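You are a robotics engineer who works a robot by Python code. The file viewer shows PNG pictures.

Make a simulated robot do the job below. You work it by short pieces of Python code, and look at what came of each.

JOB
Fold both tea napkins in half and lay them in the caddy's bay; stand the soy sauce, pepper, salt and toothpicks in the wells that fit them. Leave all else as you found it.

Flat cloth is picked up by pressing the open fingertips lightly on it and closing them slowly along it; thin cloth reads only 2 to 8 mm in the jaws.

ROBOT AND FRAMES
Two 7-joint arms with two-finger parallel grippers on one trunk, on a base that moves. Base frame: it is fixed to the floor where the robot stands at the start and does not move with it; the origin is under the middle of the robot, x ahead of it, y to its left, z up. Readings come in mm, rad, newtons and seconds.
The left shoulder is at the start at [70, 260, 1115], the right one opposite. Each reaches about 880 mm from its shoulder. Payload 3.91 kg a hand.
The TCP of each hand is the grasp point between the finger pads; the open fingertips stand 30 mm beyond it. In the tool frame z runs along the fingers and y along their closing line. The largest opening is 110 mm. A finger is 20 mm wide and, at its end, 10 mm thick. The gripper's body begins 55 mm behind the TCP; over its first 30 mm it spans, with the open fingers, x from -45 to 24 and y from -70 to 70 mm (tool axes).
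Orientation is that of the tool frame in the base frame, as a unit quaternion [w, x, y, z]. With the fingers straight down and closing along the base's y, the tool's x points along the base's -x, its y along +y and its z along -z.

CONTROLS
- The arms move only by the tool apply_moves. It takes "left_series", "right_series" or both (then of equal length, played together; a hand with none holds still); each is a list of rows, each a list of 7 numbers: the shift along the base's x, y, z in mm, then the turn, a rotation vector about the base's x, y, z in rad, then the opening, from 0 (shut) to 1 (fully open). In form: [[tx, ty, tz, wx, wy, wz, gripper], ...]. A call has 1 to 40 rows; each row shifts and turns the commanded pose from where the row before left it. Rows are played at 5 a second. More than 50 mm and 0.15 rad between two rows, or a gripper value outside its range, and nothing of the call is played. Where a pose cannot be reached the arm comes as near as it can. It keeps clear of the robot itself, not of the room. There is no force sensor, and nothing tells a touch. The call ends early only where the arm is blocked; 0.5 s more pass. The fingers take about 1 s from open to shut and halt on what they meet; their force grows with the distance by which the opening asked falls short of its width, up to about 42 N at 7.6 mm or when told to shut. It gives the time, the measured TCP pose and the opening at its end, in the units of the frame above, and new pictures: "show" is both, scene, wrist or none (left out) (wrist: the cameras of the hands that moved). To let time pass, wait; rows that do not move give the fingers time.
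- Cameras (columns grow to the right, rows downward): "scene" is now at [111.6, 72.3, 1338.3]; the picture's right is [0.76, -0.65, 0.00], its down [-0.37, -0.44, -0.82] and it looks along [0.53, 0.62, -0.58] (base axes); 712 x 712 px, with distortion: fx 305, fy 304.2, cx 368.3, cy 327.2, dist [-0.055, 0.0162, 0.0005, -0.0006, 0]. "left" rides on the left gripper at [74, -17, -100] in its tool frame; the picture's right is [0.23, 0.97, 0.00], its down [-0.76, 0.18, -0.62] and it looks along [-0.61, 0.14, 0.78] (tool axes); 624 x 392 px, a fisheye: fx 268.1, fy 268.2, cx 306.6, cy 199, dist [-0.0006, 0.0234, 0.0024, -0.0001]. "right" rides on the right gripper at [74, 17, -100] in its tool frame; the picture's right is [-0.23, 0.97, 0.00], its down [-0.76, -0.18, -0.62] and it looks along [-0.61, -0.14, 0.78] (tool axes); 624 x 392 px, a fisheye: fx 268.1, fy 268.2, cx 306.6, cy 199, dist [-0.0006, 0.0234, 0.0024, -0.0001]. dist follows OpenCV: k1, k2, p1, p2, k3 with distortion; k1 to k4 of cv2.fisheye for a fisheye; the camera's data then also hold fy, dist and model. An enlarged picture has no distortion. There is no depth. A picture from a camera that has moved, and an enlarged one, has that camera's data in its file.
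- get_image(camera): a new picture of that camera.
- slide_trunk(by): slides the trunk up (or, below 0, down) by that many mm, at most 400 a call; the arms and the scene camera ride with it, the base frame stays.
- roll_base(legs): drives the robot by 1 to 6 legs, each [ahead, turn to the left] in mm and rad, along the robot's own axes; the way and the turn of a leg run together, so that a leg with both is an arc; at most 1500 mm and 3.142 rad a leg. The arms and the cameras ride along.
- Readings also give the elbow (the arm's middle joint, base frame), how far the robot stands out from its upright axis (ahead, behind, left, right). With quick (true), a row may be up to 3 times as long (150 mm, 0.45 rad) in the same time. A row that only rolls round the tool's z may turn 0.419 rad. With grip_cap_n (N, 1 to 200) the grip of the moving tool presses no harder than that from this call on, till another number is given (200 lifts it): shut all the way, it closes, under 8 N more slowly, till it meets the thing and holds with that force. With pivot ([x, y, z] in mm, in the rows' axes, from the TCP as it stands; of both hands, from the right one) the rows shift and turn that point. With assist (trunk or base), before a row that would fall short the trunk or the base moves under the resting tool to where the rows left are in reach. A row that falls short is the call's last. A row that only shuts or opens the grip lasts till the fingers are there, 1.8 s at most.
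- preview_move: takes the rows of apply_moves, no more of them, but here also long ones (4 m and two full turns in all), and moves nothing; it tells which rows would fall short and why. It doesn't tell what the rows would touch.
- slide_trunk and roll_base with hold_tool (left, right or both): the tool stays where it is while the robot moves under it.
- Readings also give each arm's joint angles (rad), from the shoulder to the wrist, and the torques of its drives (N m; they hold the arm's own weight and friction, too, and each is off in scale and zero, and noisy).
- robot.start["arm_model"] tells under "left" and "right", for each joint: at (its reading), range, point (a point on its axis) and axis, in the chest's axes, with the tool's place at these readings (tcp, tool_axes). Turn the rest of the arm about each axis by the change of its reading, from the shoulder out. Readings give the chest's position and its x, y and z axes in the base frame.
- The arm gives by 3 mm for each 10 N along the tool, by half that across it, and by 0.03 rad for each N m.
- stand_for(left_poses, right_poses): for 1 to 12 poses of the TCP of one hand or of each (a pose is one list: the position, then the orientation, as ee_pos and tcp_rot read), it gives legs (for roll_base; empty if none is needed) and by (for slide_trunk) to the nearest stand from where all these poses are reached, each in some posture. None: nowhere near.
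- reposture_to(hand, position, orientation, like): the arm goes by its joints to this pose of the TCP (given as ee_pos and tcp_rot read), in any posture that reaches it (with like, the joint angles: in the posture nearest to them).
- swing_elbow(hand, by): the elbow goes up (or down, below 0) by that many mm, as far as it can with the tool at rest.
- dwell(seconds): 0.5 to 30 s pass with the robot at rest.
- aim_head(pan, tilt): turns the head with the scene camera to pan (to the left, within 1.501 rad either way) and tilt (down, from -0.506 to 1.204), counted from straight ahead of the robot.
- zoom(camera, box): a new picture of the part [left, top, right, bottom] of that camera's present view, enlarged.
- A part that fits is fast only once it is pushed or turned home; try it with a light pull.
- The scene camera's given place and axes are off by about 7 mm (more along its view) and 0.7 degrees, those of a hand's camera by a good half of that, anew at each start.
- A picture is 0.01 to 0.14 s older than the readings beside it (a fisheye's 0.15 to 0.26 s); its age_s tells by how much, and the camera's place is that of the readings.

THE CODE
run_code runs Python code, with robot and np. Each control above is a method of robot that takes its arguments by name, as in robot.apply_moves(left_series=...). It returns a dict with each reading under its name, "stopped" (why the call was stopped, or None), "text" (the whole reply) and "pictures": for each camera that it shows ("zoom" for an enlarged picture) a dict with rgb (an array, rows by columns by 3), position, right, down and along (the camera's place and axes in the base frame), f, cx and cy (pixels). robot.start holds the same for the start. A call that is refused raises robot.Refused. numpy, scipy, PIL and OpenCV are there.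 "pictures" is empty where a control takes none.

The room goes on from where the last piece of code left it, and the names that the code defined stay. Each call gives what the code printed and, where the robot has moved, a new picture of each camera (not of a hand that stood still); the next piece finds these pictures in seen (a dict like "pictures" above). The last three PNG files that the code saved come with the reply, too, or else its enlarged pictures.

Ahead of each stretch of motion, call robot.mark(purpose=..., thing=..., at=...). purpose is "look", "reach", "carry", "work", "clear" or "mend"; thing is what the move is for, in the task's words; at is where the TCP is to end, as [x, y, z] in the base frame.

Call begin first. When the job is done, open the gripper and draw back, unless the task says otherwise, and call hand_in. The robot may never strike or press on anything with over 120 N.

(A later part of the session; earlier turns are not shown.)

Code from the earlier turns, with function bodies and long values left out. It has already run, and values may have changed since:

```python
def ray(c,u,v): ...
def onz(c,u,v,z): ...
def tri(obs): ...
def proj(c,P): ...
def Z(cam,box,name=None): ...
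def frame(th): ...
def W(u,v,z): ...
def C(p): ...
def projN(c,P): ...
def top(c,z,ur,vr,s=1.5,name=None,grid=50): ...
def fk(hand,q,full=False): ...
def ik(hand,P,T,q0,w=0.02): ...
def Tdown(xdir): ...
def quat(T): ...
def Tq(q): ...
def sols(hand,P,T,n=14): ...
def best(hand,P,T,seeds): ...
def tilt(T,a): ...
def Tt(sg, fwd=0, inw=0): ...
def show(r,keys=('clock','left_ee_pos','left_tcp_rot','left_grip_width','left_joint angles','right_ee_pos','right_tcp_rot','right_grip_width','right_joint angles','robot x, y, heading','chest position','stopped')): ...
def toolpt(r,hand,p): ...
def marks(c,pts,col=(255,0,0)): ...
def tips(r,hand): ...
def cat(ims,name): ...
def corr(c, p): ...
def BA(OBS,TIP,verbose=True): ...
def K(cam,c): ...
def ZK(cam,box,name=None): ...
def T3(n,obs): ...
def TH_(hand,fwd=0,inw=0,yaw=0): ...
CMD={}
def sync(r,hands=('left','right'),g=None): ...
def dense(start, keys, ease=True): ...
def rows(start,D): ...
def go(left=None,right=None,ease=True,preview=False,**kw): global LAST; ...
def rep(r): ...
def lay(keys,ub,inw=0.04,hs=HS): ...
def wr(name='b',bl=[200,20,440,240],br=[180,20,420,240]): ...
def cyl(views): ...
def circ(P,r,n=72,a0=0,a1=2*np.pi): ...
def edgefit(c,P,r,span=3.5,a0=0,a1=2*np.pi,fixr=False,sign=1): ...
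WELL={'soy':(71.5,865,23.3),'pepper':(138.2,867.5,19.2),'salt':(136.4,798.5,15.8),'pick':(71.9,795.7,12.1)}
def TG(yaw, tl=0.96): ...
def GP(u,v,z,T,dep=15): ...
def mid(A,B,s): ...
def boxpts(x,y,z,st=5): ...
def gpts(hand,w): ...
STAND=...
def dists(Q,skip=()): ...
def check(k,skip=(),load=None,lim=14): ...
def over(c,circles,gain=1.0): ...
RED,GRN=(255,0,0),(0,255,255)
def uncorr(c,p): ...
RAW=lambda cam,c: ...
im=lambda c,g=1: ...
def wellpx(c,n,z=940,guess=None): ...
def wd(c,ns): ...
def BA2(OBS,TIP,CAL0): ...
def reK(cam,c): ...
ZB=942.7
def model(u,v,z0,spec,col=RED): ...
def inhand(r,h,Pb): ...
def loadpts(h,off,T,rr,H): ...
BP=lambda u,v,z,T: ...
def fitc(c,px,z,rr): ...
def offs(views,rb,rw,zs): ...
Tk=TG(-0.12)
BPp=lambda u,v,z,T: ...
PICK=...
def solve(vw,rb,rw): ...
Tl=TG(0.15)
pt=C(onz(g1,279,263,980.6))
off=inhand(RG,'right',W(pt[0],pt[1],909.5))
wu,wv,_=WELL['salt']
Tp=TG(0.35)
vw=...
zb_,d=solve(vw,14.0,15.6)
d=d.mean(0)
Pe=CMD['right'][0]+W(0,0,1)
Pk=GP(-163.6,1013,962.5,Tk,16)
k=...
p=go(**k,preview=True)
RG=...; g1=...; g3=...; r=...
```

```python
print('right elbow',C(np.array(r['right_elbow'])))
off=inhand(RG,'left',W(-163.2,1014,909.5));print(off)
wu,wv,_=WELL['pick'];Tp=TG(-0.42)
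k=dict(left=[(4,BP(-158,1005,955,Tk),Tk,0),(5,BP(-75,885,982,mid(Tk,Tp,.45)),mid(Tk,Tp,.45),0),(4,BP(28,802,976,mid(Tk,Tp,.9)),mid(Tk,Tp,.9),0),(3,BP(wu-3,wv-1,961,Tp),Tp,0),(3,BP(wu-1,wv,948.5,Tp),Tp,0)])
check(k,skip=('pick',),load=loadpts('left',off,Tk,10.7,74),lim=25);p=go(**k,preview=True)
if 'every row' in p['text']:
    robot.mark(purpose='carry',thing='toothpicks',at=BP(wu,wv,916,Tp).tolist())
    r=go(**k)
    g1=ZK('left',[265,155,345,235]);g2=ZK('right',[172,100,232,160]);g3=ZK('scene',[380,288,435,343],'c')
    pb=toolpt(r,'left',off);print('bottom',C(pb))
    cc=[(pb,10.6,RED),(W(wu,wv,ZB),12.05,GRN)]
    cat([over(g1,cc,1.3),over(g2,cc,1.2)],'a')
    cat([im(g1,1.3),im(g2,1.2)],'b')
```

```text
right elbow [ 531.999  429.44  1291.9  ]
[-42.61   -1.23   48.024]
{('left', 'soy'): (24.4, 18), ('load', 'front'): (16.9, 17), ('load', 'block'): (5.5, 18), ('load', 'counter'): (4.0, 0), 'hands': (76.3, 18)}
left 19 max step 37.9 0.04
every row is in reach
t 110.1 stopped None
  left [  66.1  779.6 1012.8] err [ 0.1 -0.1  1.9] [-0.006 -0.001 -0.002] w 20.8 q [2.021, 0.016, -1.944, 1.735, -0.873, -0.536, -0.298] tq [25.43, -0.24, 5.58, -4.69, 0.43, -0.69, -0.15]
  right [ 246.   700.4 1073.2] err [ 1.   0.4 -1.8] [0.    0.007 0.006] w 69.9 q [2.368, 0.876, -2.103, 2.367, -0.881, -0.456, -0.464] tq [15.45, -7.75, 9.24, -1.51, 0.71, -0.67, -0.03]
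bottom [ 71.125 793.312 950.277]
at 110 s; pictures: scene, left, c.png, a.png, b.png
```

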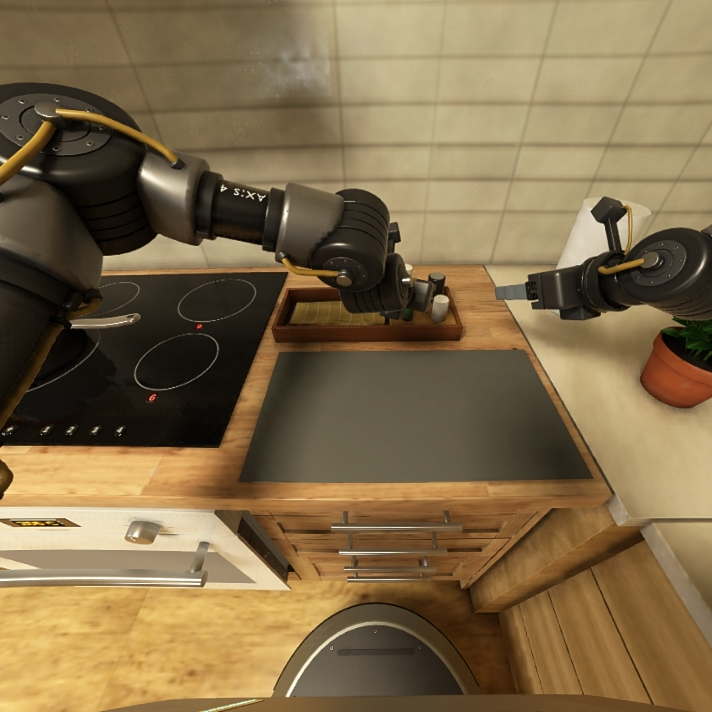

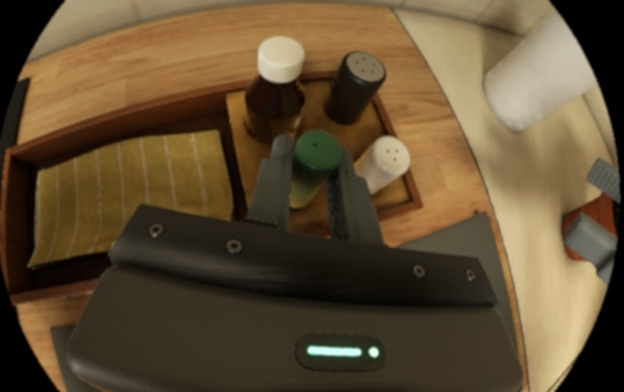

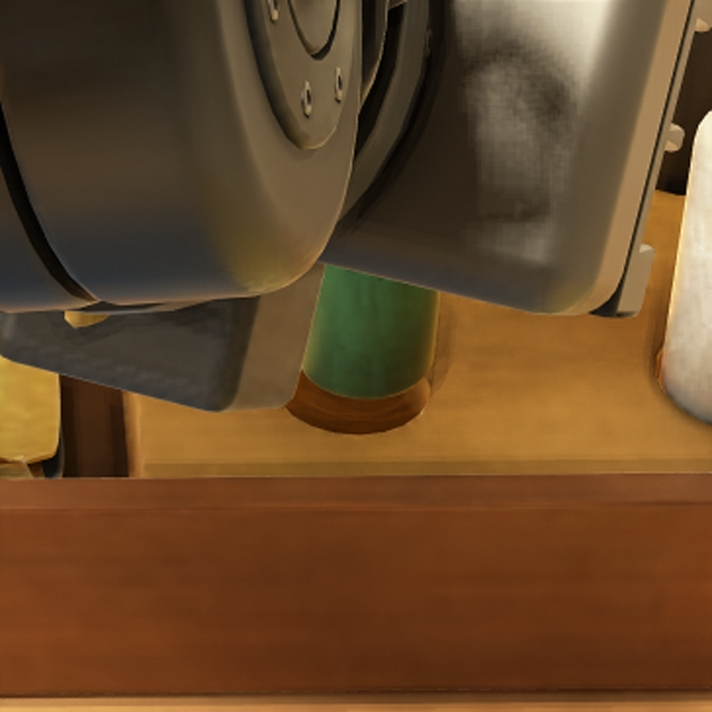

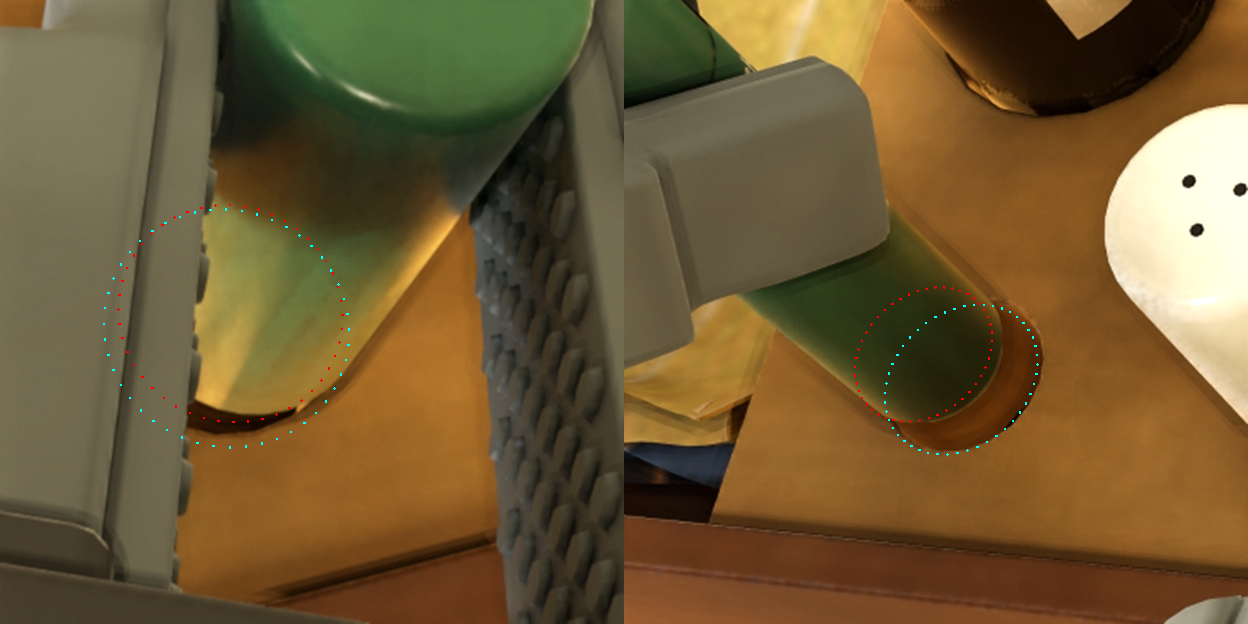

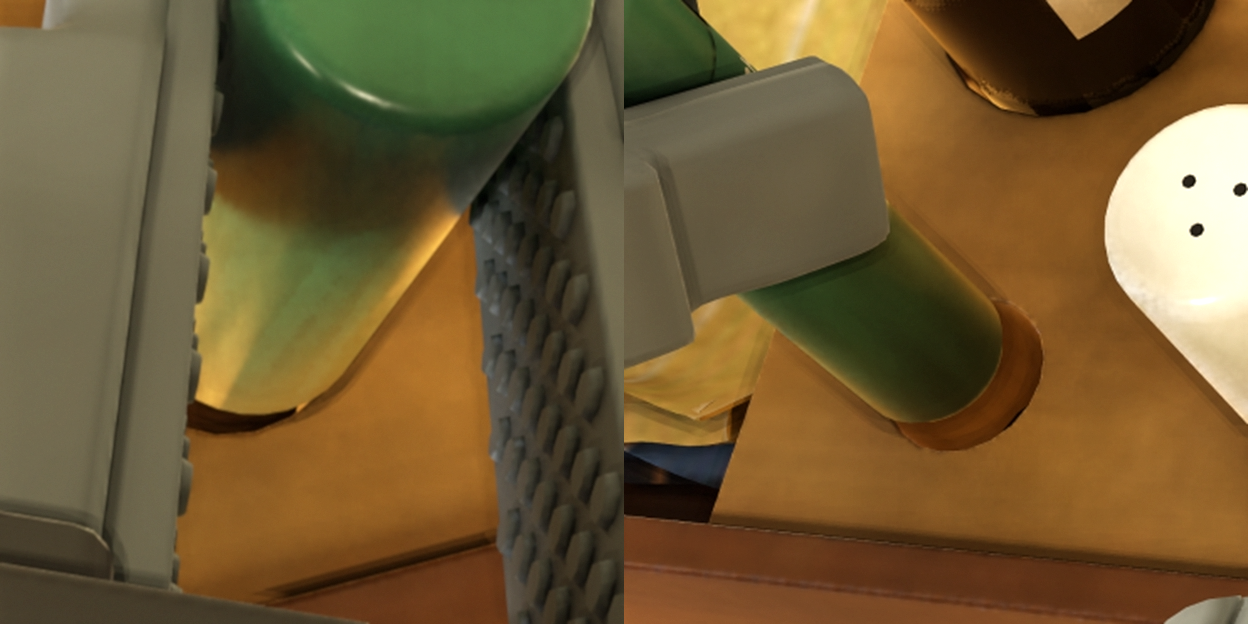

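```python
vw=[(g1,[(195,401),(225,412),(260,414),(295,407),(325,390)],[(188,428),(222,433),(260,428),(297,413),(330,387)]),
(g2,[(272,418),(300,422),(335,411),(363,384),(378,345),(372,308)],[(276,431),(312,450),(355,443),(395,416),(418,365),(408,322),(380,300)]),
(g3,[(303,372),(325,392),(365,399),(405,391),(428,372)],[(287,405),(310,426),(355,434),(400,426),(428,402)])]
offs(vw,10.5,12.05,(948,949.5,951))
zb_,d=solve(vw,10.5,12.05);print(zb_,d)
d=d.mean(0)
if np.linalg.norm(d)<2.5:
    tu,tv=wu-1-d[0],wv-d[1]
    r=go(left=[(2,BP(tu,tv,944.5,Tp),Tp,0),(3,BP(tu,tv,935,Tp),Tp,0),(4,BP(tu,tv,916.3,Tp),Tp,0)])
    print(C(toolpt(r,'left',off)))
    g1=ZK('left',[225,90,405,260]);g2=ZK('right',[140,60,280,190]);cat([im(g1,1.3),im(g2,1.2)],'b')
```

```text
948 [array([ 1. , -1.3]), array([-1.3, -0.1]), array([1.2, 0.6])]
949.5 [array([ 0.7, -1.6]), array([-0.1, -0.9]), array([ 0.9, -1.3])]
951 [array([ 0.4, -1.8]), array([ 1.1, -1.6]), array([ 0.6, -3.2])]
[(array([ 72.4, 795.1]), np.float64(0.19), np.float64(0.09)), (array([ 72.5, 794.6]), np.float64(0.25), np.float64(0.17)), (array([ 72.4, 794.8]), np.float64(0.25), np.float64(0.22))]
950.0000000000014 [[ 0.578 -1.648]
 [ 0.306 -1.136]
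 [ 0.755 -1.935]]
t 112.3 stopped None
  left [ 65.8 781.4 981.1] err [0.3 0.2 2.4] [-0.006 -0.001 -0.002] w 20.8 q [1.96, 0.01, -1.974, 1.735, -0.838, -0.597, -0.321] tq [26.09, -0.18, 5.97, -3.21, 0.37, -0.62, -0.04]
  right [ 246.   700.4 1073.2] err [ 1.   0.4 -1.8] [0.    0.007 0.006] w 69.9 q [2.368, 0.876, -2.103, 2.367, -0.881, -0.456, -0.464] tq [15.25, -8.04, 9.32, -1.63, 0.72, -0.68, -0.05]
[ 70.824 795.167 918.577]
at 112 s; pictures: scene, left, b.png
```

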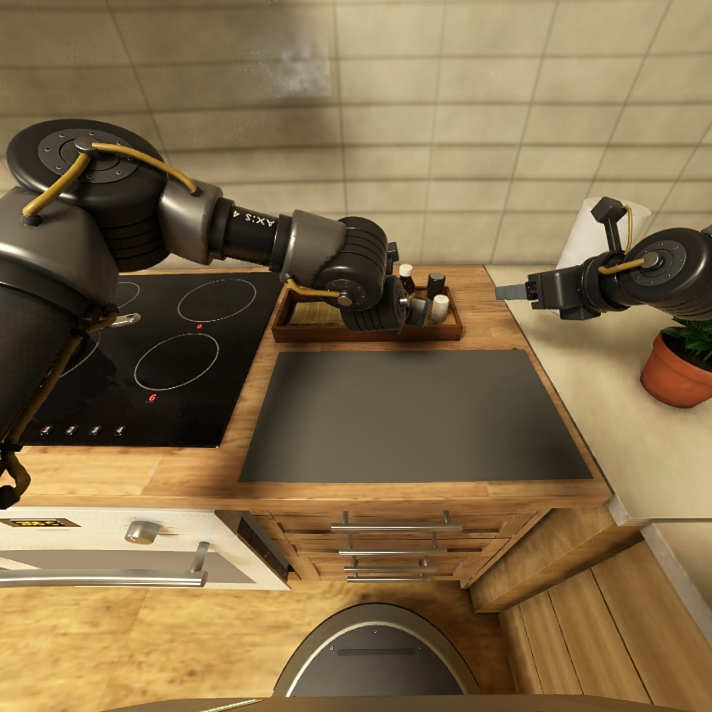

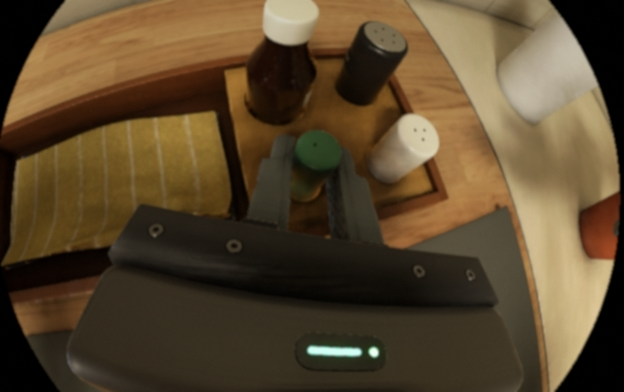

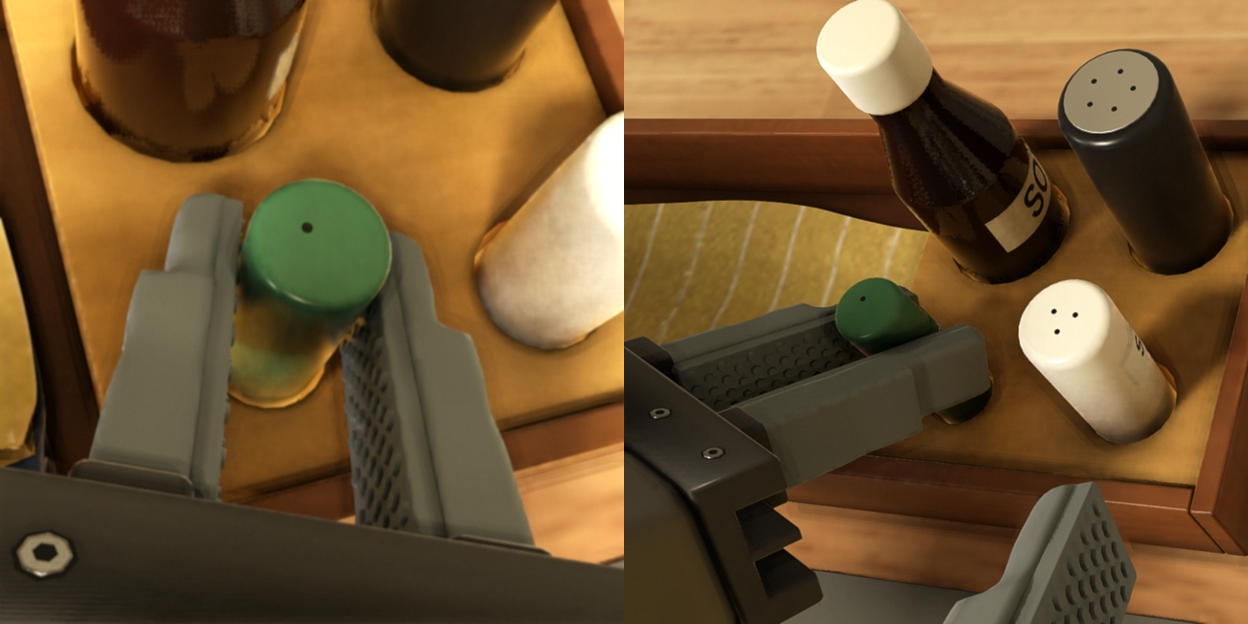

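```python
Pe=CMD['left'][0].copy()
robot.mark(purpose='clear',thing='toothpicks',at=W(-90,715,1075).tolist())
r=go(left=[(1,Pe,Tp,38/110)],ease=False)
STAND['pick']=[72,794,10.7,916,991]
k=dict(left=[(2,Pe-13*Tp[:,2]+W(0,0,5),Tp,38/110),(2,Pe-40*Tp[:,2]+W(0,0,14),Tp,38/110),(7,W(-110,720,1078),TG(-.2),1.0)])
check(k,lim=14);p=go(**k,preview=True)
if 'every row' in p['text']:
    r=go(**k)
    f1=ZK('left',[190,50,470,230],'a');f2=ZK('right',[80,40,310,190],'b');f3=ZK('scene',[265,240,475,360],'c')
```

```text
t 113.1 stopped None
  left [ 65.5 780.6 979.1] err [ 0.  -0.6  0.4] [-0.006 -0.001 -0.002] w 37.9 q [1.958, 0.01, -1.974, 1.735, -0.838, -0.599, -0.321] tq [27.15, 0.34, 6.07, -3.64, 0.31, -0.57, -0.08]
  right [ 246.   700.4 1073.2] err [ 1.   0.4 -1.8] [0.    0.007 0.006] w 69.9 q [2.368, 0.876, -2.103, 2.367, -0.881, -0.456, -0.464] tq [15.57, -7.98, 9.27, -1.73, 0.7, -0.66, -0.05]
{('left', 'pick'): (7.5, 0), 'hands': (83.7, 0)}
left 11 max step 34.9 0.047
every row is in reach
t 116.1 stopped None
  left [-109.3  717.3 1079.8] err [ 0.7 -2.7  1.8] [ 0.002 -0.006 -0.007] w 109.7 q [2.276, 0.349, -1.943, 2.234, -1.155, -0.508, 0.096] tq [21.71, -2.56, 5.02, -5.21, -0.08, -0.68, -0.15]
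  right [ 245.9  700.3 1073.3] err [ 0.9  0.3 -1.7] [0.    0.007 0.006] w 69.9 q [2.367, 0.876, -2.103, 2.367, -0.881, -0.456, -0.464] tq [15.59, -8.62, 9.19, -1.48, 0.71, -0.64, -0.02]
at 116 s; pictures: scene, left, a.png, b.png, c.png
```

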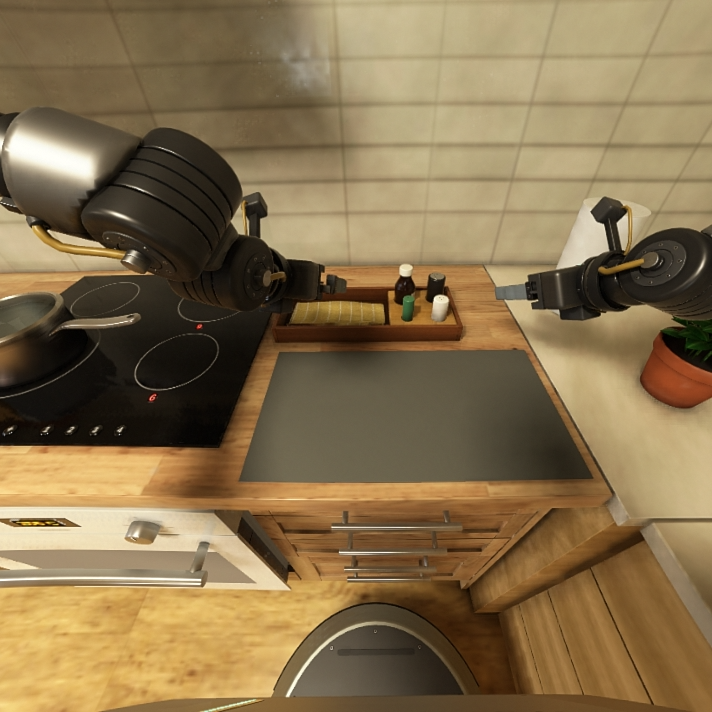

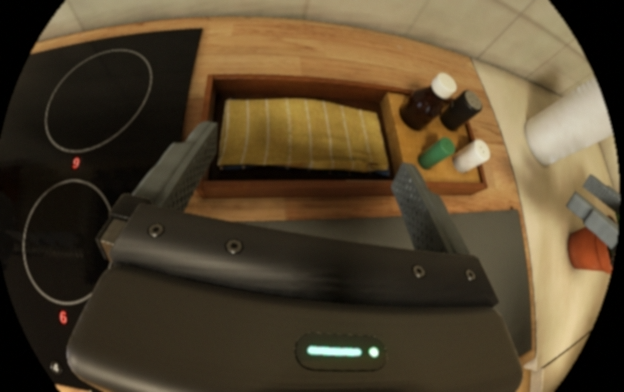

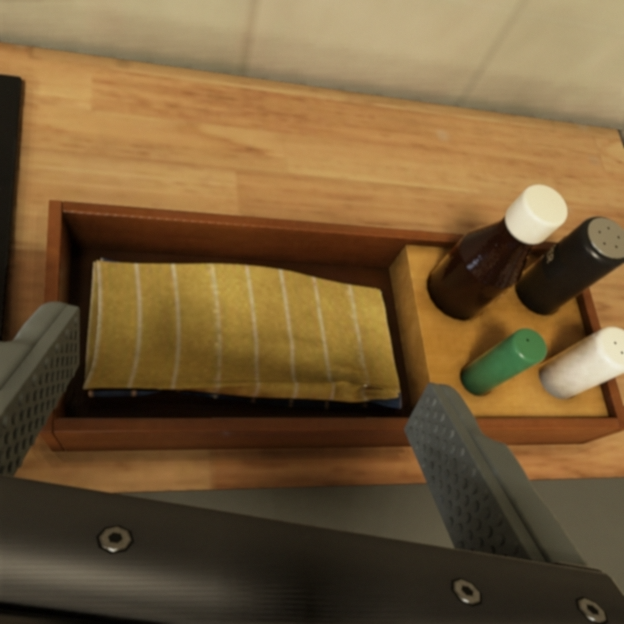

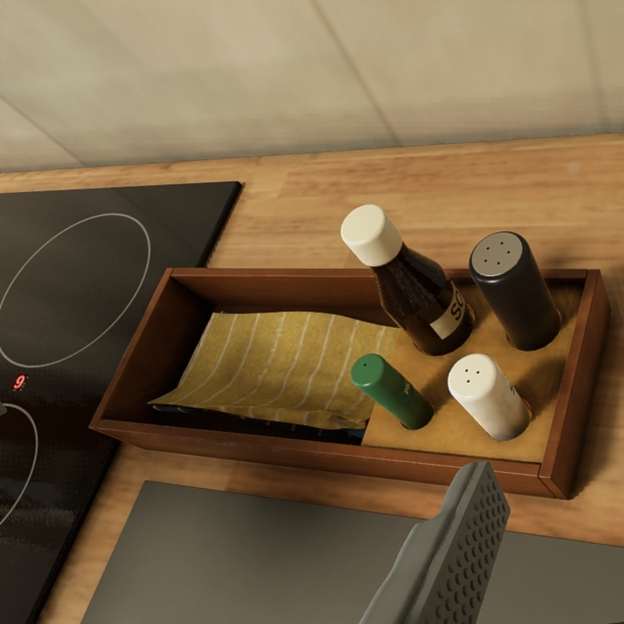

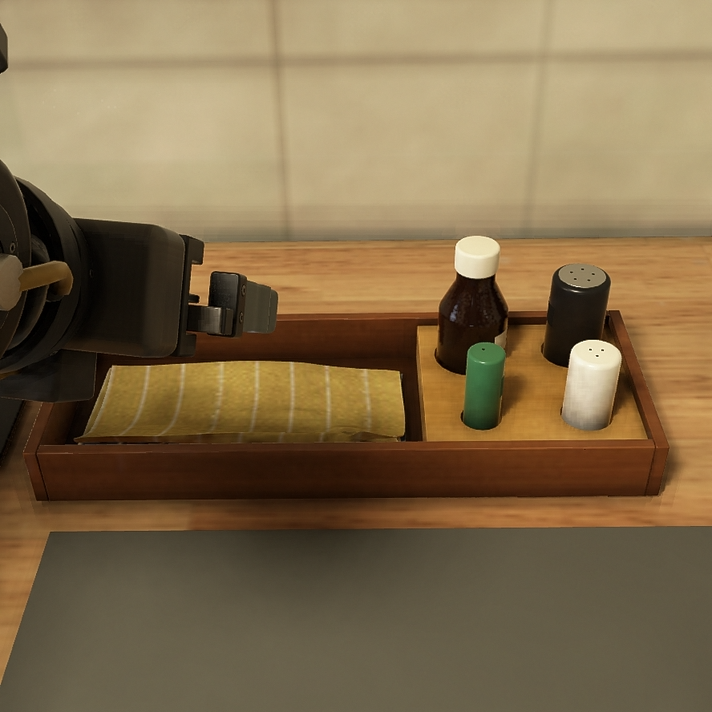

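```python
T3('yellow near left',[(f1,84,388),(f2,148,404),(f3,75,438)])
T3('yellow far left',[(f1,98,262),(f2,213,313),(f3,111,367)])
T3('yellow far right',[(f1,381,289),(f3,402,371)])
T3('yellow near right',[(f1,400,395),(f3,405,434)])
T3('soy cap',[(f1,543,204),(f2,365,223),(f3,477.5,246)])
T3('pepper top',[(f1,606,238),(f2,496,254),(f3,581,275)])
T3('salt top',[(f2,471,374),(f3,597,351)])
T3('pick hole',[(f1,528,342),(f2,366,365),(f3,485,348)])
top(f1,928,(-205,60),(745,915),3.6,'t1',25)
e1=ZK('right',[100,105,200,175]);e2=ZK('left',[330,110,410,190]);cat([im(e1,1.4),im(e2,1.4)],'a')
e3=ZK('left',[205,105,295,195],'b')
```

```text
yellow near left [-175.7  790.7  934.2] [0.7, 0.6, 0.7]
yellow far left [-171.2  884.7  921.3] [0.6, 0.9, 0.9]
yellow far right [ 28.1 875.7 919.7] [0.2, 0.2]
yellow near right [ 24.2 789.2 932.5] [2.8, 2.8]
soy cap [  71.6  862.2 1021.6] [0.3, 0.0, 0.3]
pepper top [137.4 863.8 999.2] [0.5, 0.1, 0.5]
salt top [136.  795.4 989.6] [0.2, 0.2]
pick hole [ 71.2 796.3 991.4] [0.9, 0.2, 0.9]
at 116 s; pictures: t1.png, a.png, b.png
```

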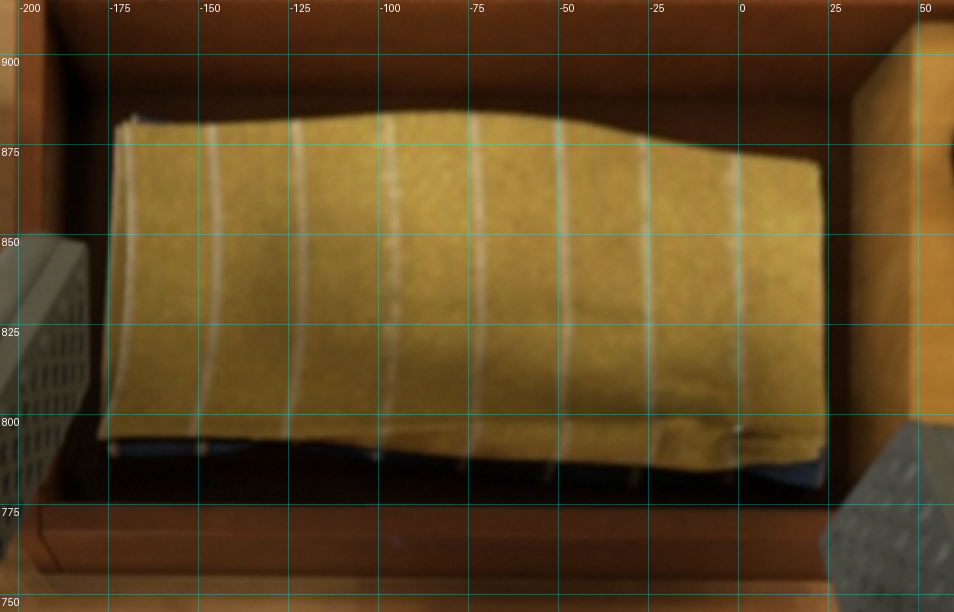

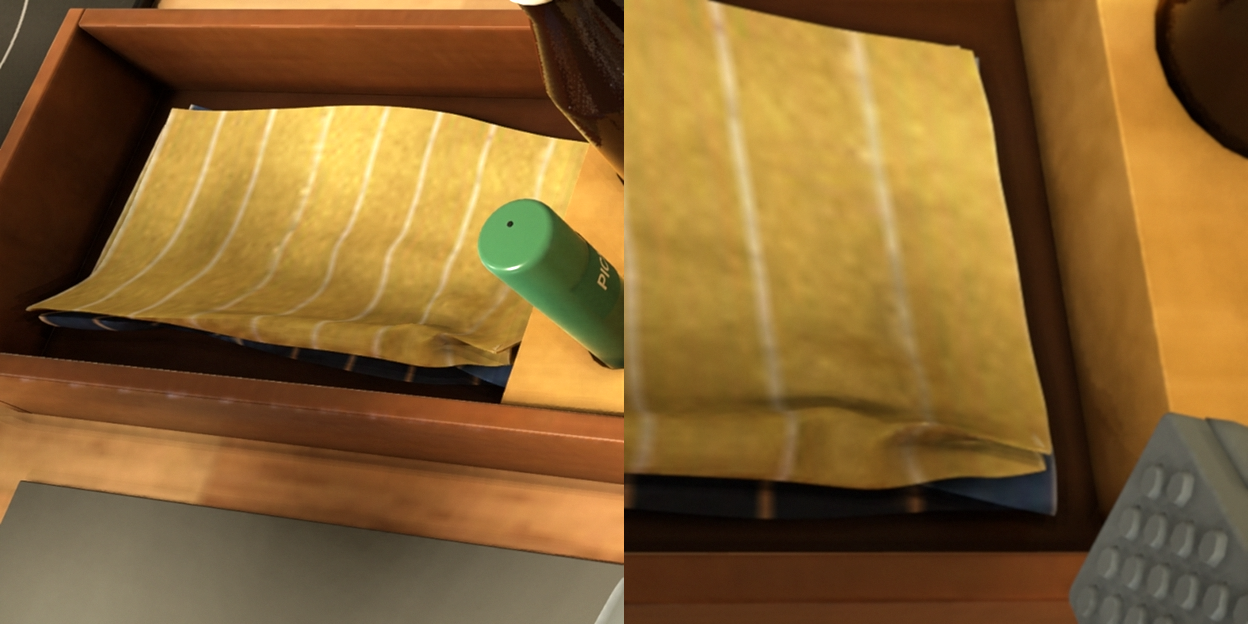

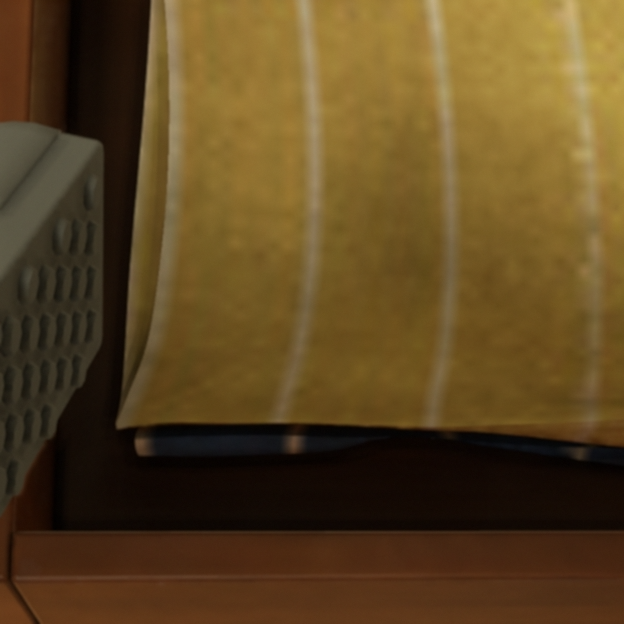

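Request:
hand_in()

```text
Handed in.
```

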